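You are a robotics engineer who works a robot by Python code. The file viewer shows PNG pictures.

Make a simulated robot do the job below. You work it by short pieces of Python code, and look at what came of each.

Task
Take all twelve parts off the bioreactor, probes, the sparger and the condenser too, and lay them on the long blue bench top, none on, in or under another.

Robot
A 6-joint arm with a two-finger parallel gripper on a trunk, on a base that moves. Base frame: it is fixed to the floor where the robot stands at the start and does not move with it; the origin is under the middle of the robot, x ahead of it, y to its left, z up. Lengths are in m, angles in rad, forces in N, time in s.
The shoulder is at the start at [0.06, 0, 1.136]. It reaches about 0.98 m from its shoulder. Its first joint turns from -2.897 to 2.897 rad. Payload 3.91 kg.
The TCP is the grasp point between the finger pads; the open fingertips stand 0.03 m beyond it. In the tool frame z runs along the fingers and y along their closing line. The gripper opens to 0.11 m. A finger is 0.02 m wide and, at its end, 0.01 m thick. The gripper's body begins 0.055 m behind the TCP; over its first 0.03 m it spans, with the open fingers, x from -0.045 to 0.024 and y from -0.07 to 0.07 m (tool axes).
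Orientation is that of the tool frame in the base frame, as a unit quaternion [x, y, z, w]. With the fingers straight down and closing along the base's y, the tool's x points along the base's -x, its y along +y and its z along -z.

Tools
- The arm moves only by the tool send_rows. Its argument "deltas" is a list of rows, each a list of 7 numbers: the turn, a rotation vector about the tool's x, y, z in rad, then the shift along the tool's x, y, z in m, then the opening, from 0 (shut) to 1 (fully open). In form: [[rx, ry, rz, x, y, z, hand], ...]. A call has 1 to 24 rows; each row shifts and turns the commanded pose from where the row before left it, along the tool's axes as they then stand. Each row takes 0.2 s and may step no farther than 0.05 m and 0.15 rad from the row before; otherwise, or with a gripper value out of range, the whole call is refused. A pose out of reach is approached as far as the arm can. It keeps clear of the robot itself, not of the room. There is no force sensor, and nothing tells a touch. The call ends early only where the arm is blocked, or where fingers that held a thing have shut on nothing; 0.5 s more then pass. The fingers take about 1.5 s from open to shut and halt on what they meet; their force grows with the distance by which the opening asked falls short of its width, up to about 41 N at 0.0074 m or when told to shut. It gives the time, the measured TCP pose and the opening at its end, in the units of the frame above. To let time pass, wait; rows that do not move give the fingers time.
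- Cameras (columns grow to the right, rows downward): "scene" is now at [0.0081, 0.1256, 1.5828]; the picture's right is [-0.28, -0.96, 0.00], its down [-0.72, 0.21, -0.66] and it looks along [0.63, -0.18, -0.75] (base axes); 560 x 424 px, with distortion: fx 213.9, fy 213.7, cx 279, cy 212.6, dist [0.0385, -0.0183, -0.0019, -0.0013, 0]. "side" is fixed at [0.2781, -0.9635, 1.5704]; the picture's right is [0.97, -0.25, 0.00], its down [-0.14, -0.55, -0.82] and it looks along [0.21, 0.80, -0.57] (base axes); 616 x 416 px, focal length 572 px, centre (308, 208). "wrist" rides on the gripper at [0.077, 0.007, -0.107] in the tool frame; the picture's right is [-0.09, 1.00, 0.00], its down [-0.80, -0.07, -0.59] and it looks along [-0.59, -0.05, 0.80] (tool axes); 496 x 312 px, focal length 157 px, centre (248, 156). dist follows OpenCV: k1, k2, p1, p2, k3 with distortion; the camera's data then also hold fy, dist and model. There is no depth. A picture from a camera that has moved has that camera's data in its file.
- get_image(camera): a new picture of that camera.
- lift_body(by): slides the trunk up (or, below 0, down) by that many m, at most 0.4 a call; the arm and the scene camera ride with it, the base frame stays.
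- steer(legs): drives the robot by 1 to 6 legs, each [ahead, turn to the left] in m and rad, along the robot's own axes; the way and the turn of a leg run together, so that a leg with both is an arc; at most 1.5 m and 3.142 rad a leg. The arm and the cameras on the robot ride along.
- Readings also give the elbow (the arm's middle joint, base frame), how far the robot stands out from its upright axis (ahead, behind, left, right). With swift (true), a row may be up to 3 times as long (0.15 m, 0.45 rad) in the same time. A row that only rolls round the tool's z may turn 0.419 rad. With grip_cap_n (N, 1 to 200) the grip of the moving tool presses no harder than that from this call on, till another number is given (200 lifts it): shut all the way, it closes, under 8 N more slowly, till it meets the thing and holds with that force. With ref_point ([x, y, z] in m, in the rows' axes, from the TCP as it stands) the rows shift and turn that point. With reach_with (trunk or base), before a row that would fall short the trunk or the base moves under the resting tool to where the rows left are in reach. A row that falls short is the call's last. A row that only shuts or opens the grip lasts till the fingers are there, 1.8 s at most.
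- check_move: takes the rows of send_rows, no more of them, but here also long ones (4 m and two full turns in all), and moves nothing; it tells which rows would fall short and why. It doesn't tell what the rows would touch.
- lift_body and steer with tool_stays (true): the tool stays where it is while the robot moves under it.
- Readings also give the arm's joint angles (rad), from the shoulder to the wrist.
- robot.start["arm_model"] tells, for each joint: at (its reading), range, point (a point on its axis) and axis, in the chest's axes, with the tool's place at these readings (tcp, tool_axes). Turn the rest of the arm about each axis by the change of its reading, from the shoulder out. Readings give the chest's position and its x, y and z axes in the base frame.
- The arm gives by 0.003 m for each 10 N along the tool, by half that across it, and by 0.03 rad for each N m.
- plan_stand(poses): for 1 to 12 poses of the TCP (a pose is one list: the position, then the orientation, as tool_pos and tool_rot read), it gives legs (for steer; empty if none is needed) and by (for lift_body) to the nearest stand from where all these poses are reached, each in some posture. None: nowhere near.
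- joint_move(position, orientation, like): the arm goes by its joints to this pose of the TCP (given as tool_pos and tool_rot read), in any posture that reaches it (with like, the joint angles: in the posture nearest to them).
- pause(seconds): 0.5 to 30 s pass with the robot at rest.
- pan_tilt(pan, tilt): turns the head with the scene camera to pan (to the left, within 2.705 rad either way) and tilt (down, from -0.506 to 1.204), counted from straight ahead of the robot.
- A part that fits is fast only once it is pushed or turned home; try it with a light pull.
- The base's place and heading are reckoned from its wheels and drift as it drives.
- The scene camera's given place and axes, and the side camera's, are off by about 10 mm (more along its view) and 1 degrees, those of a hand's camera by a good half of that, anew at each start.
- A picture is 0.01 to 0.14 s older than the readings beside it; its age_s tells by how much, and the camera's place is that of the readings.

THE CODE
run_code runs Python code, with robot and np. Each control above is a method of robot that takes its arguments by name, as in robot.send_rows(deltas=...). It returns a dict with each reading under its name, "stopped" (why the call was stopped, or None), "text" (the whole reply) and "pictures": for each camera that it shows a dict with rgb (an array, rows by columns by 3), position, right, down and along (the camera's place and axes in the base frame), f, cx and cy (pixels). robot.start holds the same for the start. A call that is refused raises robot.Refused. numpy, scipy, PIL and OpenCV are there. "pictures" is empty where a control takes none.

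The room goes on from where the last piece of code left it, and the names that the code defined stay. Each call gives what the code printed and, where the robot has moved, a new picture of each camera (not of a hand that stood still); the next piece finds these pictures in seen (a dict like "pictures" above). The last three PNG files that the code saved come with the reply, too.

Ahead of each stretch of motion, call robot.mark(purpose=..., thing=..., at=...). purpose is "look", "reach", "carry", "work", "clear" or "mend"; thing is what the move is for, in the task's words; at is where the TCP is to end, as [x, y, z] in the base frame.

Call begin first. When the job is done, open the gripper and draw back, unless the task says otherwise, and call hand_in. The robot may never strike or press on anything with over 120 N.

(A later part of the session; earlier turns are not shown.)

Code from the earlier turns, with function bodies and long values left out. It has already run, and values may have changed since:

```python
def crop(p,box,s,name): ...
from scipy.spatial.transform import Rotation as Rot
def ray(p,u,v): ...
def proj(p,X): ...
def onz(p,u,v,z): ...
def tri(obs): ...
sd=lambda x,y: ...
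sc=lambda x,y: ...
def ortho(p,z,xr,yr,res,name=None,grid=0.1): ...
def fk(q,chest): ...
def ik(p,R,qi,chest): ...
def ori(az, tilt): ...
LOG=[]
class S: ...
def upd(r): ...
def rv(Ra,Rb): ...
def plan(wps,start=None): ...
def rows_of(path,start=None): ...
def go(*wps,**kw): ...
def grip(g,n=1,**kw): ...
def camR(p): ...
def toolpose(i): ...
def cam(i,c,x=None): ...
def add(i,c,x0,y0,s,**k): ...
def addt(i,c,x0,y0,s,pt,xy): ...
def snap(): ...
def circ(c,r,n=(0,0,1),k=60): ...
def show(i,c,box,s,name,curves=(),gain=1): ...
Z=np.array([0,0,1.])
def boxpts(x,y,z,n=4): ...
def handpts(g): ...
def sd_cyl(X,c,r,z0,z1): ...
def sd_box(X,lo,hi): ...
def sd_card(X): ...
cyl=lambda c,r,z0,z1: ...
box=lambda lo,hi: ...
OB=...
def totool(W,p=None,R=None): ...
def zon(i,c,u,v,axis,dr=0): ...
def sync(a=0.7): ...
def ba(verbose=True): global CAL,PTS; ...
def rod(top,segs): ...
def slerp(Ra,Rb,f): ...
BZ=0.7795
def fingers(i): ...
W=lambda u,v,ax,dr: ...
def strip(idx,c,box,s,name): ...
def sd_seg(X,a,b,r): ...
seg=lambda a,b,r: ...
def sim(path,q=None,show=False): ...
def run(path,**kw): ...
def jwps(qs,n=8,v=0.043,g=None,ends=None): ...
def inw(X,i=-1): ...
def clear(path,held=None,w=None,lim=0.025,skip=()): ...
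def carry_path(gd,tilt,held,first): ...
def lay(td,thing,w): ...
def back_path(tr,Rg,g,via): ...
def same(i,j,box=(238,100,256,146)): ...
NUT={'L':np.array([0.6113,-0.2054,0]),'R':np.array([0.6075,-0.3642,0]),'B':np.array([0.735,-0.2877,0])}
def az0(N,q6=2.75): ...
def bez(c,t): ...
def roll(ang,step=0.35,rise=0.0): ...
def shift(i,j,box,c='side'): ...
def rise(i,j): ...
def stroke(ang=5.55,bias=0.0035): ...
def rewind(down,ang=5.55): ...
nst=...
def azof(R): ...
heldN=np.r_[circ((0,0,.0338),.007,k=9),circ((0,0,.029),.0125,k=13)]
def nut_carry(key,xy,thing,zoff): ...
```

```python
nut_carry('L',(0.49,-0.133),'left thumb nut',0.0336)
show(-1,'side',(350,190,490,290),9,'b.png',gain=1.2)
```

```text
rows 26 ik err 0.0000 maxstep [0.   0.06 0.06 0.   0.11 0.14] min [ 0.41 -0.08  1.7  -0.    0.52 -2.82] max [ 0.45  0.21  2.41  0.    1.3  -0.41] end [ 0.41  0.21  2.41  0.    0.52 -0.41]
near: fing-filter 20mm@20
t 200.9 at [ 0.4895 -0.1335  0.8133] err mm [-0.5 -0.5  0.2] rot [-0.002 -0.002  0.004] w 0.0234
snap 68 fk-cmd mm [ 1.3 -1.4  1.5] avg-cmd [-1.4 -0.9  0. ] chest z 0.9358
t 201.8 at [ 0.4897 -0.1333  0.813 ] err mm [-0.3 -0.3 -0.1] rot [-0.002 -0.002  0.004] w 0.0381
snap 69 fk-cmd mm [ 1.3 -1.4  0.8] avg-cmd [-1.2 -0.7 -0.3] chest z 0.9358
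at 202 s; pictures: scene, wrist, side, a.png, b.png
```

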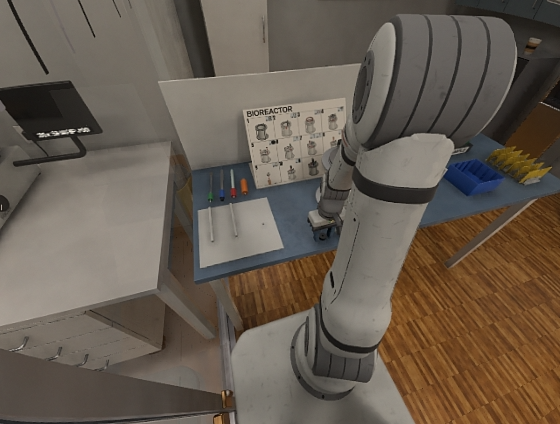

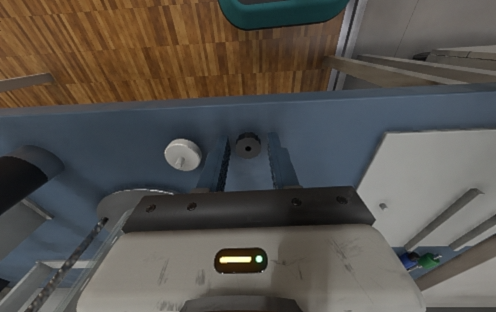

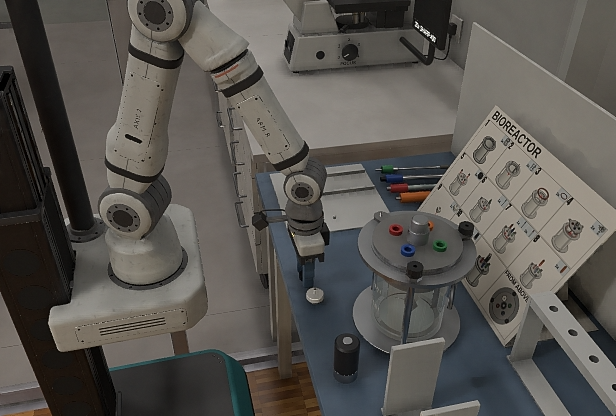

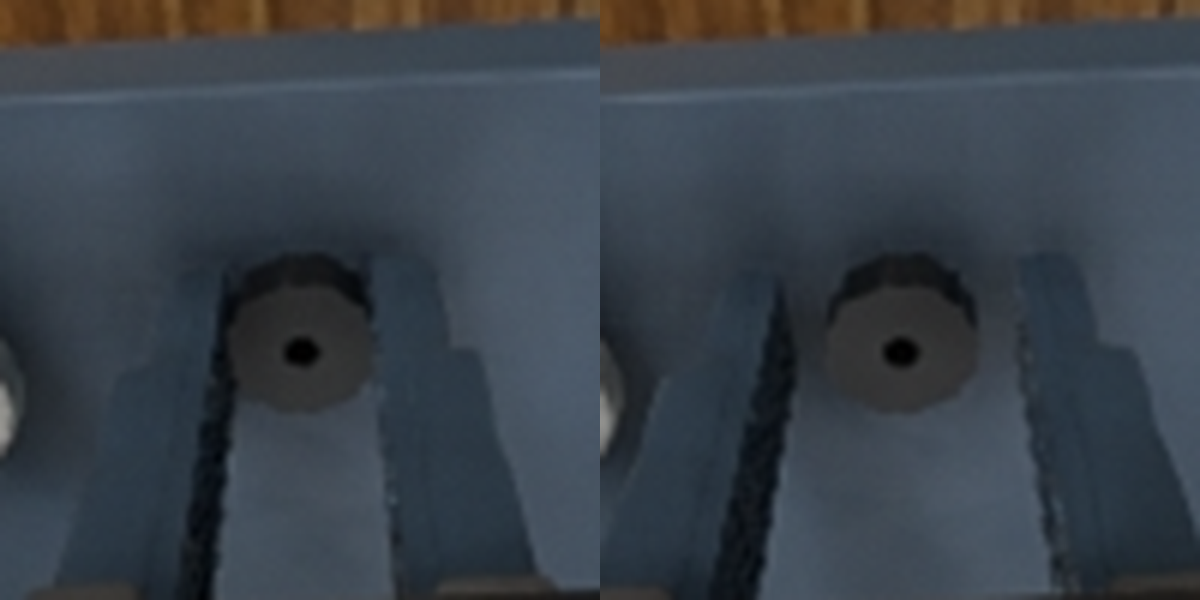

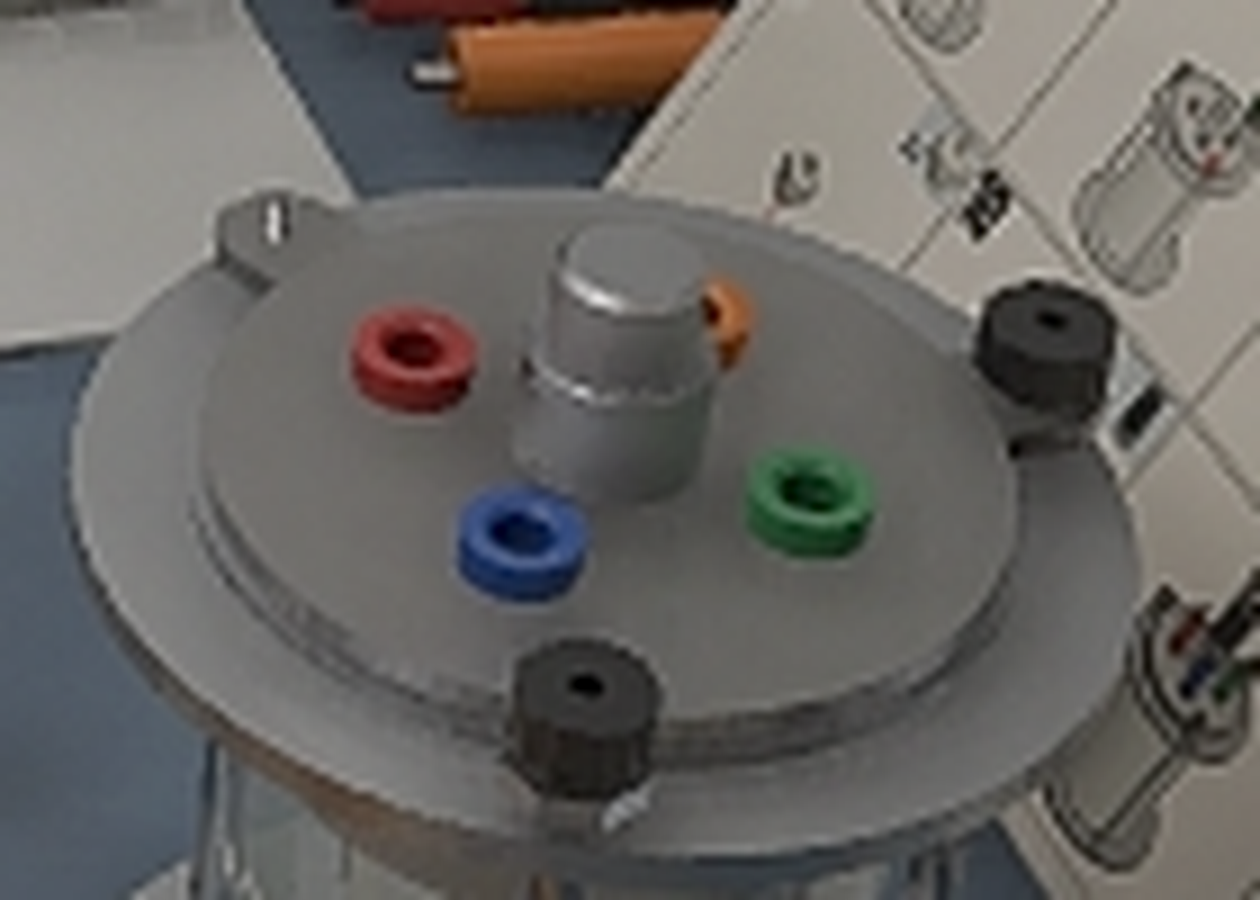

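```python
def nut_reach(key,thing):
    sync();N=NUT[key];a0=az0(N,2.82);a=azof(S.cR)
    p1=plan([(S.cp+Z*0.045,None,None,0.03)]);A=p1[-1][0];E=N+Z*1.04;ctrl=[A,A+Z*0.2,A+Z*0.25,E+Z*0.06,E]
    w=[(bez(ctrl,u),ori(a+(a0-a)*u,0),0.04,0.044,0.05) for u in np.linspace(0,1,13)[1:]]
    p2=plan(w,start=p1[-1]);sim(p1+p2);clear(p2,lim=0.03);assert S.clr>0.014 and S.ikerr<0.001
    robot.mark(purpose='clear',thing='thumb nut on the bench',at=list(A));run(p1)
    robot.mark(purpose='reach',thing=thing,at=list(N+Z*1.005));run(p2);snap()
    p=cam(-1,'wrist');u,v=proj(p,N+Z*0.986)[0];g=np.asarray(p['rgb']).astype(float).mean(2);yy,xx=np.mgrid[:g.shape[0],:g.shape[1]]+0.5
    m=np.hypot(xx-u,yy-v)<6;wt=np.clip(np.median(g[m])*0.75-g,0,None)*m;u,v=(wt*xx).sum()/wt.sum(),(wt*yy).sum()/wt.sum();X=onz(p,u,v,0.986);print('hole',X)
    show(-1,'wrist',(173,60,323,180),7,'a.png',[circ(N+Z*0.986,.0125),[X]]);return np.r_[X[:2],0],a0
N,a0=nut_reach('R','right thumb nut')
```

```text
rows 34 ik err 0.0000 maxstep [0.02 0.04 0.05 0.   0.08 0.14] min [ 0.41 -0.1   1.38 -0.    0.54 -0.41] max [0.71 0.41 2.41 0.   1.39 2.82] end [0.71 0.41 1.38 0.   1.35 2.82]
near: fing-nutR 25mm@28, fing-filter 29mm@0
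t 203.2 at [ 0.4897 -0.1326  0.859 ] err mm [0.6 0.9 1.1] rot [-0.001 -0.001  0.003] w 0.0381
t 209.9 at [ 0.6074 -0.364   1.0389] err mm [-0.1  0.2 -1.1] rot [ 0.002 -0.    -0.002] w 0.0381
snap 70 fk-cmd mm [ 2.   0.2 -0.3] avg-cmd [ 0.3  0.5 -1.1] chest z 0.9358
hole [ 0.6069 -0.3644  0.986 ]
at 210 s; pictures: scene, wrist, side, a.png
```

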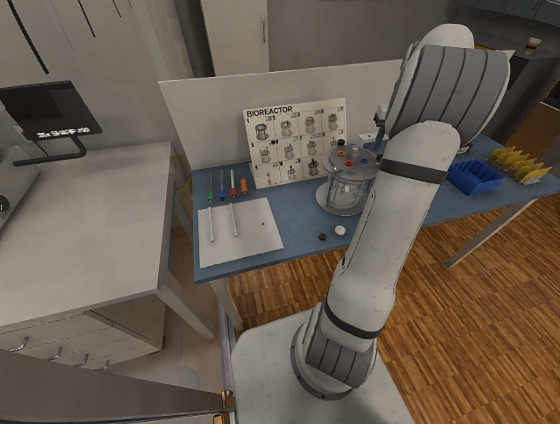

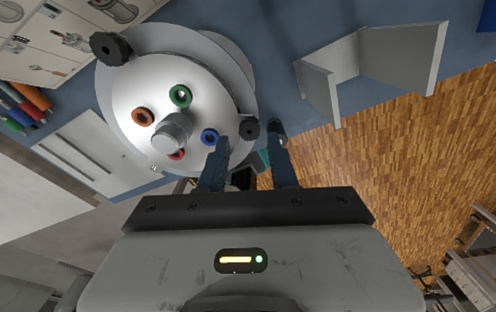

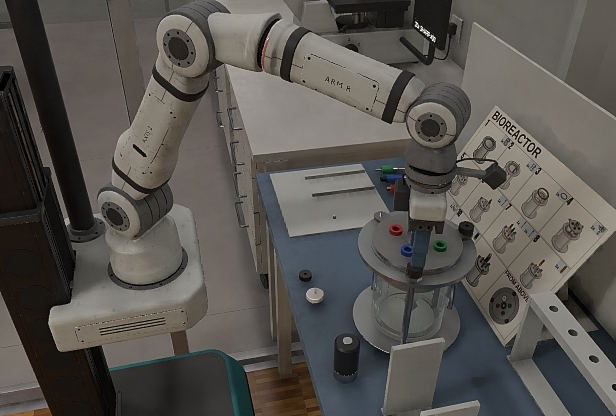

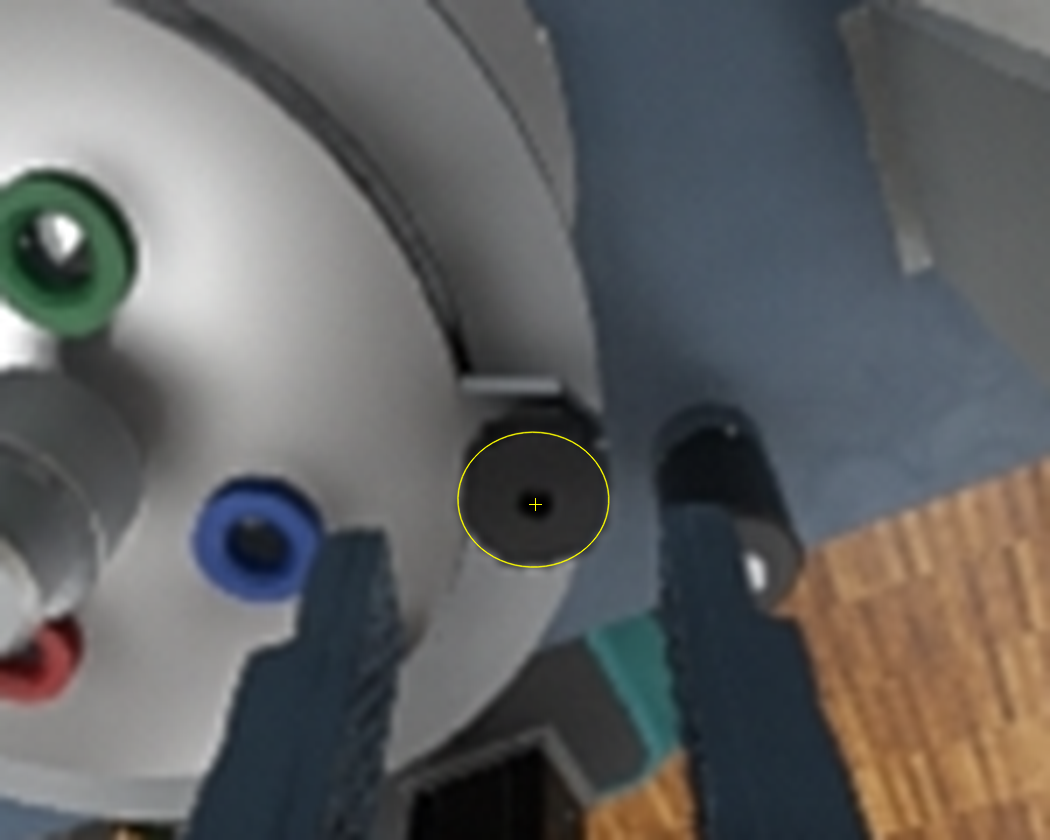

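```python
def stroke(ang=5.64,bias=0.004):
    grip(0);snap();i=len(LOG)-1;assert 0.022<S.w<0.027
    first=(S.cp+Z*bias,S.cR@Rot.from_rotvec([0,0,-0.13]).as_matrix(),0);keep=S.cp,S.cR
    S.cp,S.cR=first[:2];rest=roll(ang-0.13,0.38);S.cp,S.cR=keep
    run([first]+rest);snap();up=rise(i,-1);m=shift(52,-1,(345,290,385,335));print('hand rose mm',up,'q6',S.q[6],'reactor px',m);assert np.abs(m).max()<1.5;return up
def unscrew(N,a0,thing,nmax=6):
    sync(0.5);robot.mark(purpose='reach',thing=thing,at=list(N+Z*1.005))
    go((N+Z*1.005,ori(a0,0),0.035,0.013))
    robot.mark(purpose='work',thing=thing,at=list(N+Z*1.012))
    for k in range(nmax):
        if k: rewind(0.0031,5.64)
        up=stroke()
        if up>2.3 or up<0.3: break
    print('strokes',k+1);strip([67,-2,-1],'wrist',(198,90,298,190),5,'a.png');return up
up=unscrew(N+[-0.0003,0,0],a0,'right thumb nut');strip([52,-2,-1],'side',(385,235,445,295),9,'b.png')
```

```text
t 211.1 at [ 0.6072 -0.3651  1.0054] err mm [ 0.6 -0.7  0.4] rot [-0.006  0.001  0.002] w 0.035
t 212.5 at [ 0.6065 -0.3659  1.0057] err mm [-0.1 -1.5  0.7] rot [-0.004  0.001 -0.   ] w 0.0233
snap 71 fk-cmd mm [ 2.1 -0.5  1.2] avg-cmd [ 0.1 -1.6  0.7] chest z 0.9358
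t 216.7 at [ 0.6066 -0.3643  1.0068] err mm [-0.   0.1 -2.2] rot [ 0.    -0.    -0.003] w 0.0232
snap 72 fk-cmd mm [ 2.2  0.2 -1.3] avg-cmd [-0.  -0.3 -1.9] chest z 0.9356
hand rose mm 0.62 q6 -2.817 reactor px [ 0.05 -0.2 ]
t 217.6 at [ 0.6061 -0.3643  1.0063] err mm [-0.5  0.1  0.4] rot [-0.003  0.002 -0.002] w 0.0353
t 221.5 at [ 0.6065 -0.3627  1.0066] err mm [-0.1  1.7  0.7] rot [-0.001 -0.004 -0.   ] w 0.0353
t 223.2 at [ 0.6068 -0.3629  1.0061] err mm [0.2 1.5 0.2] rot [ 0.001 -0.004 -0.   ] w 0.0235
snap 73 fk-cmd mm [ 1.3 -0.1 -0.1] avg-cmd [-0.   0.  -0.1] chest z 0.935
t 227.3 at [ 0.6073 -0.3651  1.0085] err mm [ 0.7 -0.7 -1.4] rot [ 0.    -0.    -0.002] w 0.0232
snap 74 fk-cmd mm [ 1.6 -0.  -1.1] avg-cmd [ 0.3 -0.7 -2.7] chest z 0.9362
hand rose mm 1.76 q6 -2.824 reactor px [ 0.05 -0.25]
t 228.8 at [ 0.6067 -0.3649  1.0074] err mm [ 0.1 -0.5  0.6] rot [-0.004  0.    -0.002] w 0.0353
t 233.2 at [ 0.6071 -0.3648  1.0057] err mm [ 0.5 -0.4 -1.1] rot [0.002 0.002 0.002] w 0.0353
t 234.7 at [ 0.6063 -0.3652  1.0075] err mm [-0.3 -0.8  0.7] rot [ 0.001 -0.004 -0.002] w 0.0246
snap 75 fk-cmd mm [ 1.7 -0.4  0.9] avg-cmd [-0.1 -0.4  0.7] chest z 0.9356
t 238.7 at [ 0.6081 -0.3649  1.0091] err mm [ 1.5 -0.5 -1.7] rot [ 0.002 -0.001 -0.002] w 0.0233
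snap 76 fk-cmd mm [ 1.7 -0.4 -1.3] avg-cmd [ 0.9 -0.3 -1.5] chest z 0.9356
hand rose mm 1.69 q6 -2.819 reactor px [ 0.03 -0.19]
t 239.8 at [ 0.6063 -0.3667  1.009 ] err mm [-0.3 -2.3  1.3] rot [ 0.002 -0.001 -0.002] w 0.0354
t 243.7 at [ 0.6067 -0.3661  1.0088] err mm [ 0.1 -1.7  1.1] rot [-0.002 -0.002 -0.002] w 0.0354
t 245.5 at [ 0.6069 -0.366   1.0086] err mm [ 0.3 -1.6  0.9] rot [-0.002  0.    -0.   ] w 0.0244
snap 77 fk-cmd mm [ 2.  -0.1  1.2] avg-cmd [ 0.5 -1.3  0.8] chest z 0.9356
t 249.6 at [ 0.607  -0.3647  1.0104] err mm [ 0.4 -0.3 -1.3] rot [0.003 0.001 0.   ] w 0.0232
snap 78 fk-cmd mm [ 2.1 -0.7 -0.2] avg-cmd [ 0.8 -0.6 -1.3] chest z 0.9356
hand rose mm 1.86 q6 -2.822 reactor px [ 0.01 -0.21]
t 251.2 at [ 0.6074 -0.3663  1.0093] err mm [ 0.8 -1.9  0.7] rot [0.003 0.001 0.   ] w 0.0354
t 255.1 at [ 0.6059 -0.3646  1.0082] err mm [-0.7 -0.2 -0.4] rot [ 0.002 -0.    -0.002] w 0.0354
t 256.4 at [ 0.6061 -0.3643  1.0081] err mm [-0.5  0.1 -0.5] rot [ 0.002  0.002 -0.   ] w 0.0241
snap 79 fk-cmd mm [ 1.6 -0.8  1.1] avg-cmd [ 0.2  0.2 -0.6] chest z 0.9356
t 260.6 at [ 0.6072 -0.3648  1.0116] err mm [ 0.6 -0.4 -1. ] rot [-0.004  0.     0.001] w 0.0232
snap 80 fk-cmd mm [ 2.2 -0.6 -0.6] avg-cmd [ 0.7 -0.5 -1.3] chest z 0.9356
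hand rose mm 4.14 q6 -2.82 reactor px [ 0.03 -0.18]
strokes 5
at 261 s; pictures: scene, wrist, side, a.png, b.png
```

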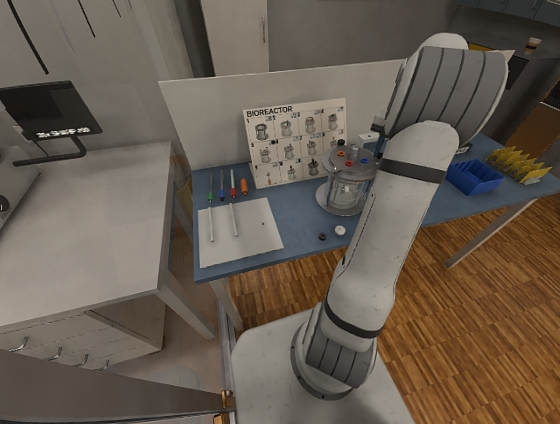

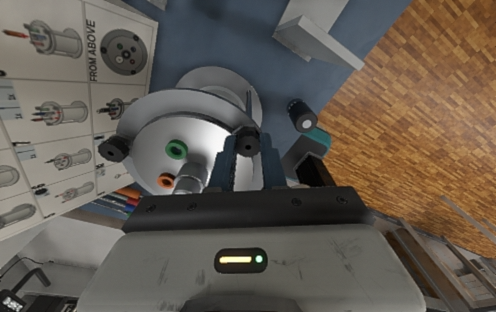

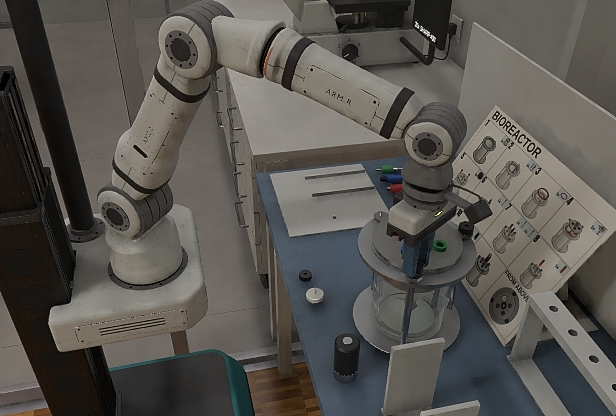

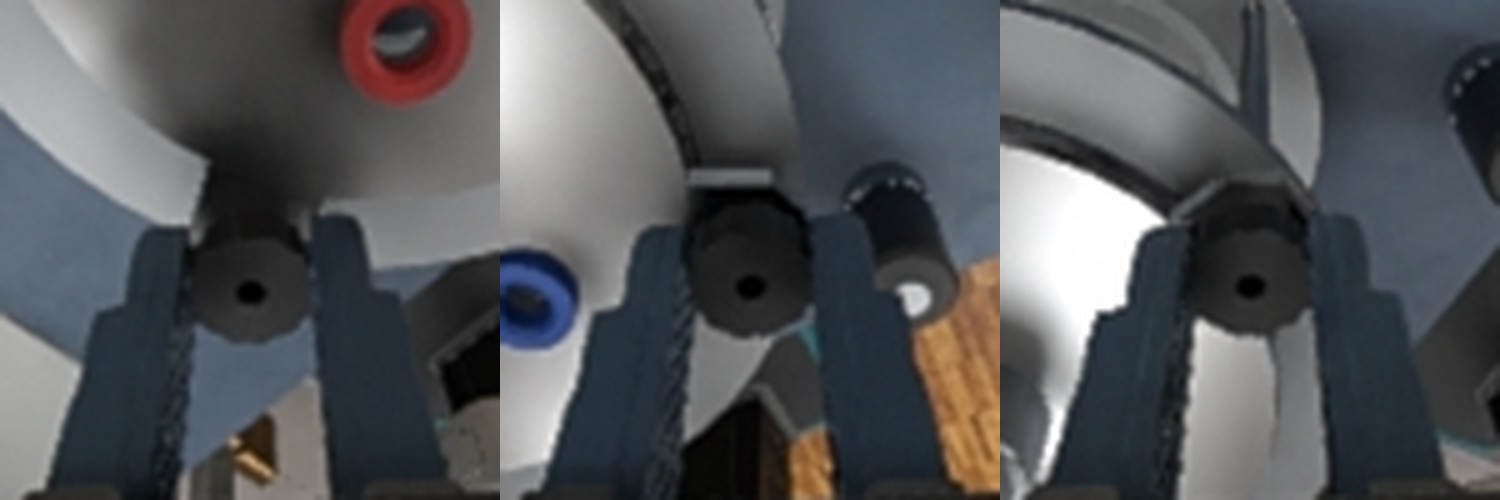

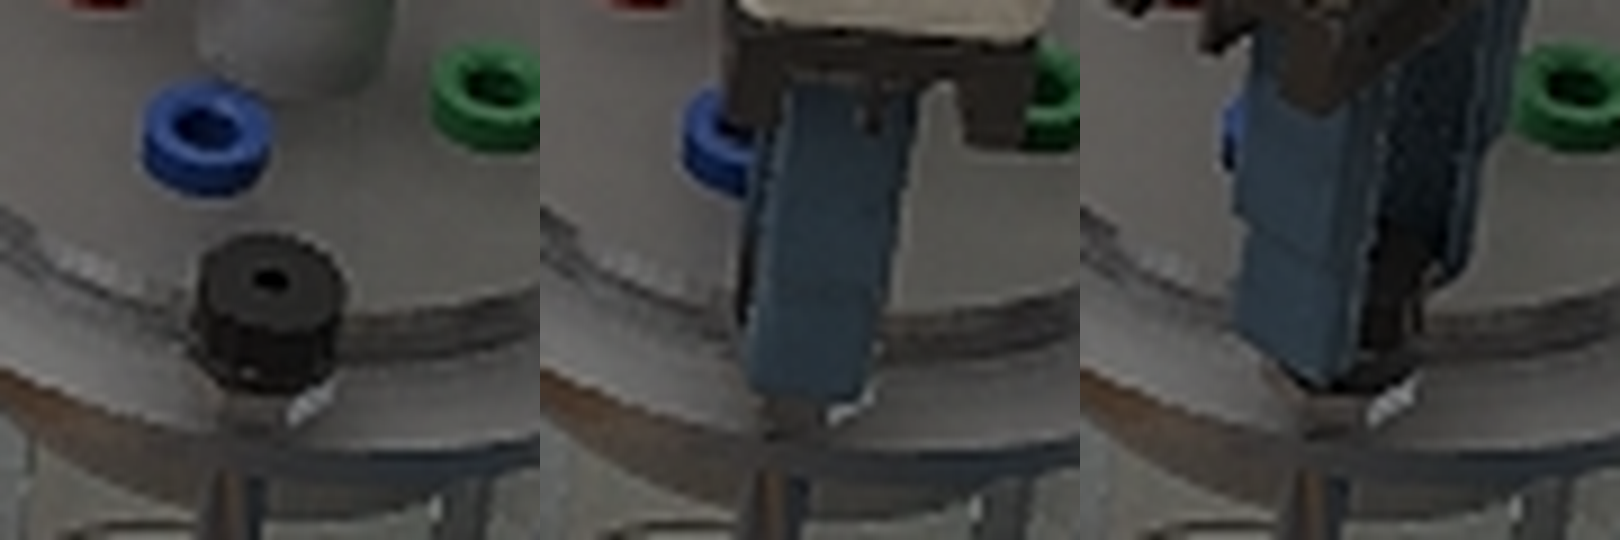

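```python
def nut_off(thing):
    robot.mark(purpose='work',thing=thing,at=list(S.cp+Z*0.005));go((S.cp+Z*0.005,None,None,0.003));snap();u=rise(-2,-1);m=shift(-2,-1,(345,290,385,335));n=shift(-2,-1,(241,140,256,154),'wrist');print('rose',u,'reactor',m,'nut in hand',n);assert u>3 and np.abs(m).max()<0.3 and np.abs(n).max()<0.7
nut_off('right thumb nut')
nut_carry('R',(0.49,-0.08),'right thumb nut',0.0343)
N,a0=nut_reach('B','rear thumb nut')
```

```text
t 261.3 at [ 0.6052 -0.3636  1.0172] err mm [-1.4  0.8 -0.4] rot [-0.003  0.002  0.001] w 0.0232
snap 81 fk-cmd mm [1.3 0.4 0.4] avg-cmd [-0.9  0.5 -0. ] chest z 0.9356
rose 6.06 reactor [ 0.   -0.02] nut in hand [ 0.02 -0.02]
rows 24 ik err 0.0000 maxstep [0.04 0.06 0.08 0.   0.11 0.19] min [ 0.26 -0.11  1.42 -0.    0.51 -2.82] max [ 0.71  0.41  2.46  0.    1.35 -0.26] end [ 0.26  0.17  2.46  0.    0.51 -0.26]
near: fing-placedL 17mm@19
t 266.5 at [ 0.493  -0.0799  0.8158] err mm [3.  0.1 2. ] rot [-0.004 -0.    -0.002] w 0.0232
snap 82 fk-cmd mm [2.9 0.3 1.8] avg-cmd [1.8 0.4 2. ] chest z 0.9356
t 267.5 at [ 0.4921 -0.0792  0.8147] err mm [2.1 0.8 0.9] rot [-0.004 -0.    -0.002] w 0.038
snap 83 fk-cmd mm [ 4.1 -0.   1.6] avg-cmd [1.6 0.6 1.1] chest z 0.9356
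rows 32 ik err 0.0000 maxstep [0.02 0.06 0.08 0.   0.09 0.14] min [ 0.25 -0.13  1.1  -0.    0.53 -0.25] max [0.48 0.59 2.45 0.   1.48 2.82] end [0.48 0.59 1.1  0.   1.46 2.82]
near: fing-nutB 25mm@26
t 268.8 at [ 0.4913 -0.0813  0.859 ] err mm [ 0.2 -1.7 -0.6] rot [-0.002  0.001 -0.001] w 0.038
t 275.0 at [ 0.7357 -0.2883  1.0386] err mm [ 0.7 -0.6 -1.4] rot [-0.002  0.    -0.002] w 0.038
snap 84 fk-cmd mm [ 0.8 -0.8 -0.1] avg-cmd [ 0.  -1.5 -0.5] chest z 0.9356
hole [ 0.7347 -0.2887  0.986 ]
at 275 s; pictures: scene, wrist, side, a.png
```

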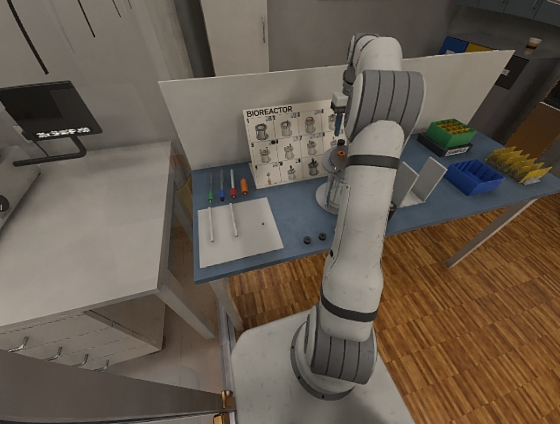

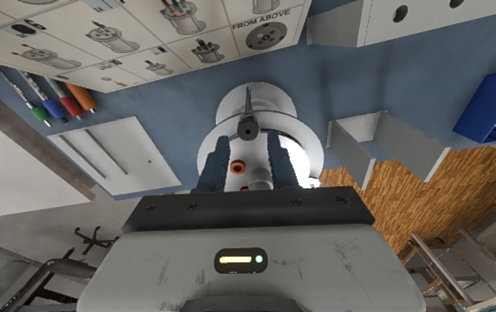

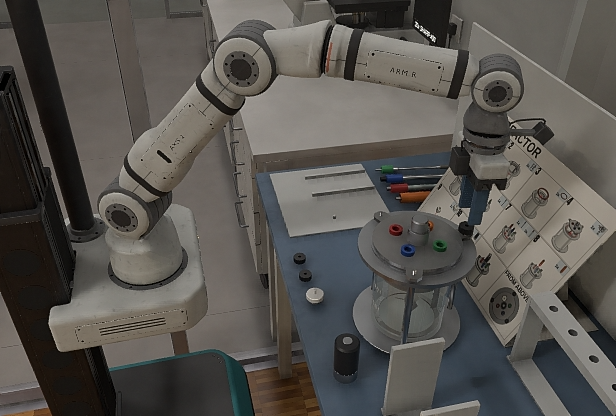

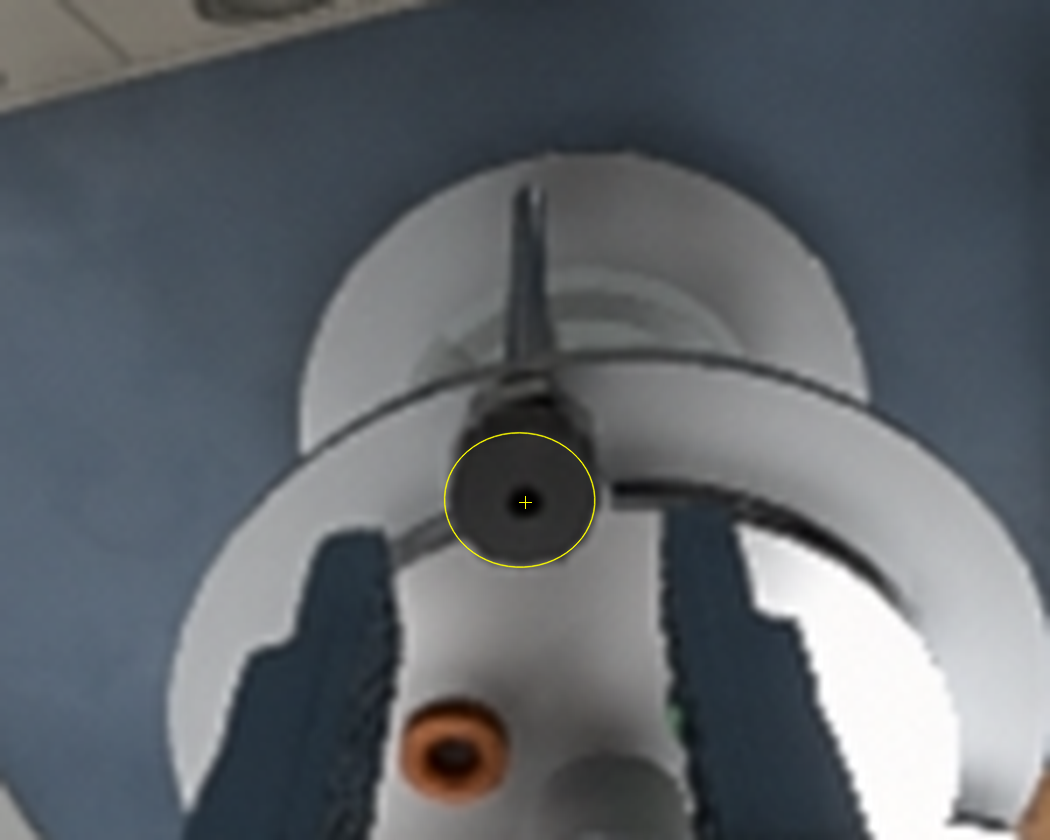

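```python
up=unscrew(N+[-0.0003,0.0003,0],a0,'rear thumb nut');strip([52,-2,-1],'side',(435,195,495,255),9,'b.png')
```

```text
t 276.3 at [ 0.7343 -0.2902  1.0046] err mm [-0.1 -1.8 -0.4] rot [ 0.006 -0.    -0.   ] w 0.0352
t 277.6 at [ 0.7357 -0.2882  1.0037] err mm [ 1.3  0.2 -1.3] rot [ 0.004 -0.    -0.   ] w 0.0248
snap 85 fk-cmd mm [ 1.7 -0.6 -1.1] avg-cmd [ 0.5 -0.1 -1.3] chest z 0.9356
t 281.9 at [ 0.7354 -0.2887  1.0058] err mm [ 1.  -0.3 -3.2] rot [ 0.006 -0.002  0.002] w 0.0248
snap 86 fk-cmd mm [ 1.  -0.4 -2.1] avg-cmd [ 1.  -0.5 -3.2] chest z 0.9361
hand rose mm 0.97 q6 -2.827 reactor px [ 0.02 -0.04]
t 282.8 at [ 0.735  -0.289   1.0047] err mm [ 0.6 -0.6 -1.2] rot [ 0.003 -0.003 -0.007] w 0.0344
t 286.7 at [ 0.7342 -0.2886  1.0065] err mm [-0.2 -0.2  0.6] rot [ 0.  0. -0.] w 0.0344
t 288.1 at [ 0.7344 -0.2883  1.0061] err mm [0.  0.1 0.2] rot [ 0.     0.002 -0.   ] w 0.0236
snap 87 fk-cmd mm [ 0.7 -0.2  1.3] avg-cmd [-0.2 -0.5 -0. ] chest z 0.9355
t 292.3 at [ 0.7333 -0.2884  1.0074] err mm [-1.1 -0.  -2.5] rot [0.003 0.001 0.   ] w 0.0234
snap 88 fk-cmd mm [ 0.3  0.2 -2.1] avg-cmd [-1.1  0.5 -2.3] chest z 0.9355
hand rose mm 1.41 q6 -2.822 reactor px [ 0.02 -0.05]
t 293.0 at [ 0.7331 -0.2884  1.0061] err mm [-1.3 -0.  -0.7] rot [ 0.003 -0.003 -0.004] w 0.0356
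t 296.8 at [ 0.7337 -0.289   1.0054] err mm [-0.7 -0.6 -1.4] rot [-0.    -0.    -0.004] w 0.0356
t 298.1 at [ 0.7346 -0.2879  1.0071] err mm [0.2 0.5 0.3] rot [-0.    -0.    -0.004] w 0.0237
snap 89 fk-cmd mm [ 0.3 -0.5  0.2] avg-cmd [-0.5  0.3  0.5] chest z 0.9355
t 302.3 at [ 0.7337 -0.288   1.0073] err mm [-0.7  0.4 -3.5] rot [0.003 0.001 0.   ] w 0.0234
snap 90 fk-cmd mm [ 1.1  0.2 -2.8] avg-cmd [-0.5  0.1 -2.7] chest z 0.9345
hand rose mm 0.72 q6 -2.826 reactor px [ 0.   -0.05]
t 303.1 at [ 0.7327 -0.2906  1.0082] err mm [-1.7 -2.2  0.5] rot [ 0.003 -0.003 -0.009] w 0.0354
t 306.9 at [ 0.7345 -0.2891  1.0091] err mm [ 0.1 -0.7  1.4] rot [-0.002 -0.002 -0.002] w 0.0354
t 308.3 at [ 0.7346 -0.2892  1.0089] err mm [ 0.2 -0.8  1.2] rot [-0.002  0.    -0.   ] w 0.0243
snap 91 fk-cmd mm [1.4 0.3 0.5] avg-cmd [-0.7 -0.6  0.5] chest z 0.9352
t 312.5 at [ 0.7356 -0.2888  1.0093] err mm [ 1.2 -0.4 -2.4] rot [-0.    -0.    -0.002] w 0.0232
snap 92 fk-cmd mm [ 1.5 -0.7 -2.9] avg-cmd [ 1.1 -1.  -2.2] chest z 0.9352
hand rose mm 1.49 q6 -2.822 reactor px [ 0.   -0.06]
t 313.6 at [ 0.7328 -0.2882  1.0083] err mm [-1.6  0.2 -0.3] rot [0. 0. 0.] w 0.0357
t 317.5 at [ 0.7335 -0.2885  1.0078] err mm [-0.9 -0.1 -0.8] rot [-0.    -0.002 -0.   ] w 0.0357
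t 319.2 at [ 0.7341 -0.2886  1.0077] err mm [-0.3 -0.2 -0.9] rot [ 0.002 -0.    -0.   ] w 0.0246
snap 93 fk-cmd mm [ 1.1 -0.2 -1.3] avg-cmd [-0.4 -0.8 -1. ] chest z 0.9352
t 323.4 at [ 0.7335 -0.2875  1.0139] err mm [-0.9  0.9  1.3] rot [ 0.002 -0.005  0.   ] w 0.0235
snap 94 fk-cmd mm [0.6 0.  1.3] avg-cmd [-0.6  0.3  1.3] chest z 0.9352
hand rose mm 5.63 q6 -2.822 reactor px [ 0.02 -0.06]
strokes 5
at 323 s; pictures: scene, wrist, side, a.png, b.png
```

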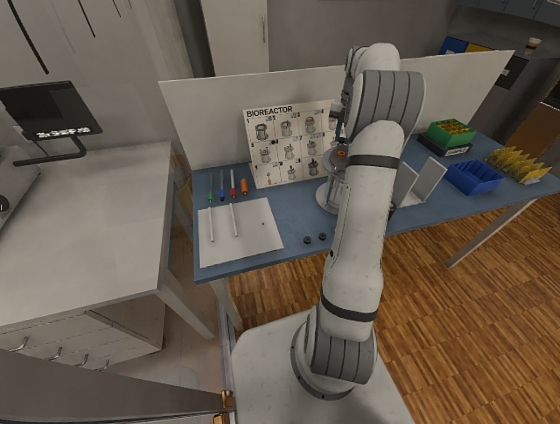

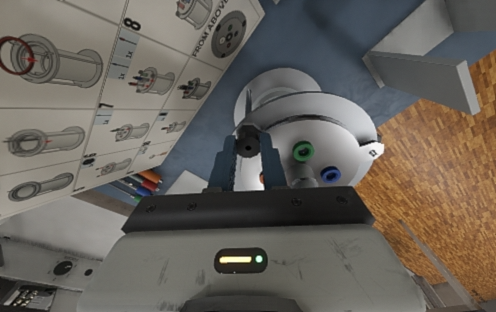

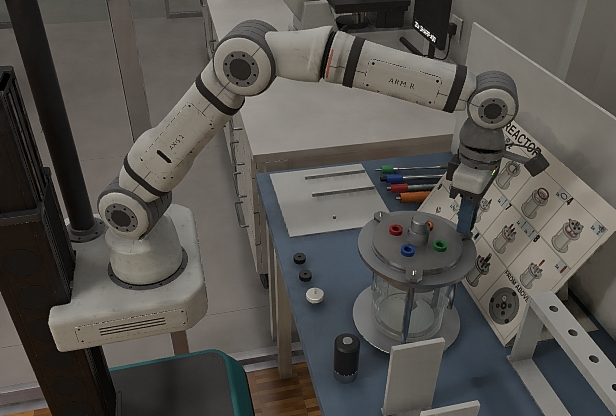

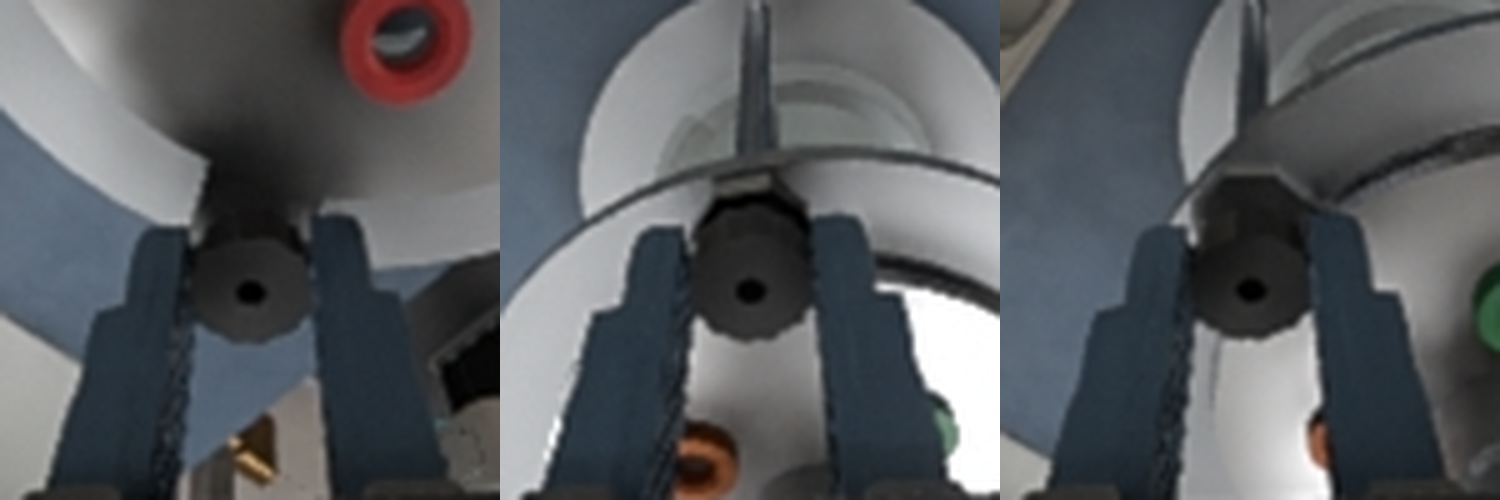

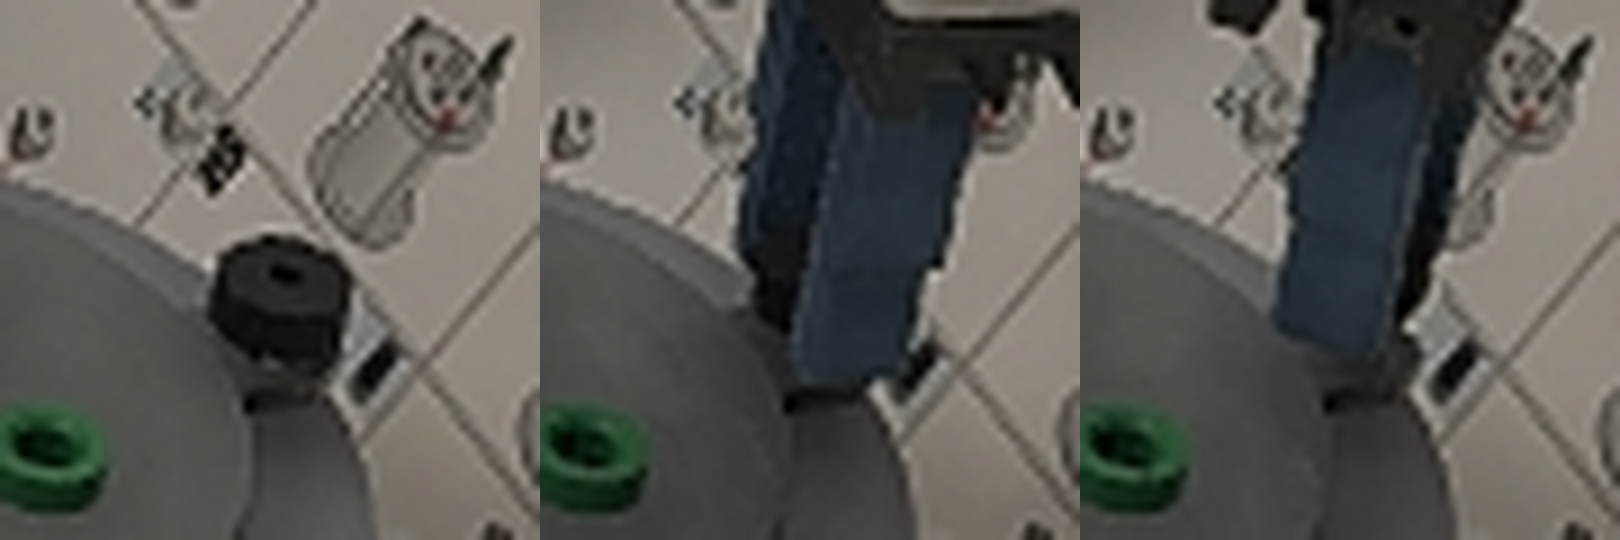

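```python
nut_carry('B',(0.49,-0.029),'rear thumb nut',0.0336)
C0=np.array([0.6467,-0.286,0])
cs=[[C0+Z*0.965,C0+Z*0.82],circ(C0+Z*0.82,0.027),circ(C0+Z*0.885,0.027)]
show(-1,'side',(350,200,490,360),7,'b.png',cs,gain=1.3);show(8,'wrist',(265,110,345,190),13,'c.png',cs,gain=1.1);show(23,'wrist',(200,110,300,190),12,'d.png',cs,gain=1.3)
```

```text
rows 26 ik err 0.0000 maxstep [0.03 0.07 0.1  0.   0.11 0.17] min [ 0.1  -0.12  1.14  0.    0.5  -2.82] max [ 0.48  0.59  2.49  0.    1.43 -0.1 ] end [ 0.1   0.16  2.49  0.    0.5  -0.1 ]
near: fing-placedR 15mm@21
t 329.6 at [ 0.4918 -0.0312  0.8143] err mm [ 1.8 -2.2  1.2] rot [-0.002  0.002  0.002] w 0.0235
snap 95 fk-cmd mm [ 2.4 -1.7  1.5] avg-cmd [ 0.6 -3.   1.5] chest z 0.9353
t 330.6 at [ 0.4921 -0.0309  0.8133] err mm [ 2.1 -1.9  0.2] rot [-0.002  0.002  0.002] w 0.0384
snap 96 fk-cmd mm [ 2.7 -1.7 -0.4] avg-cmd [ 1.7 -1.9  0.3] chest z 0.9352
at 331 s; pictures: scene, wrist, side, b.png, c.png, d.png
```

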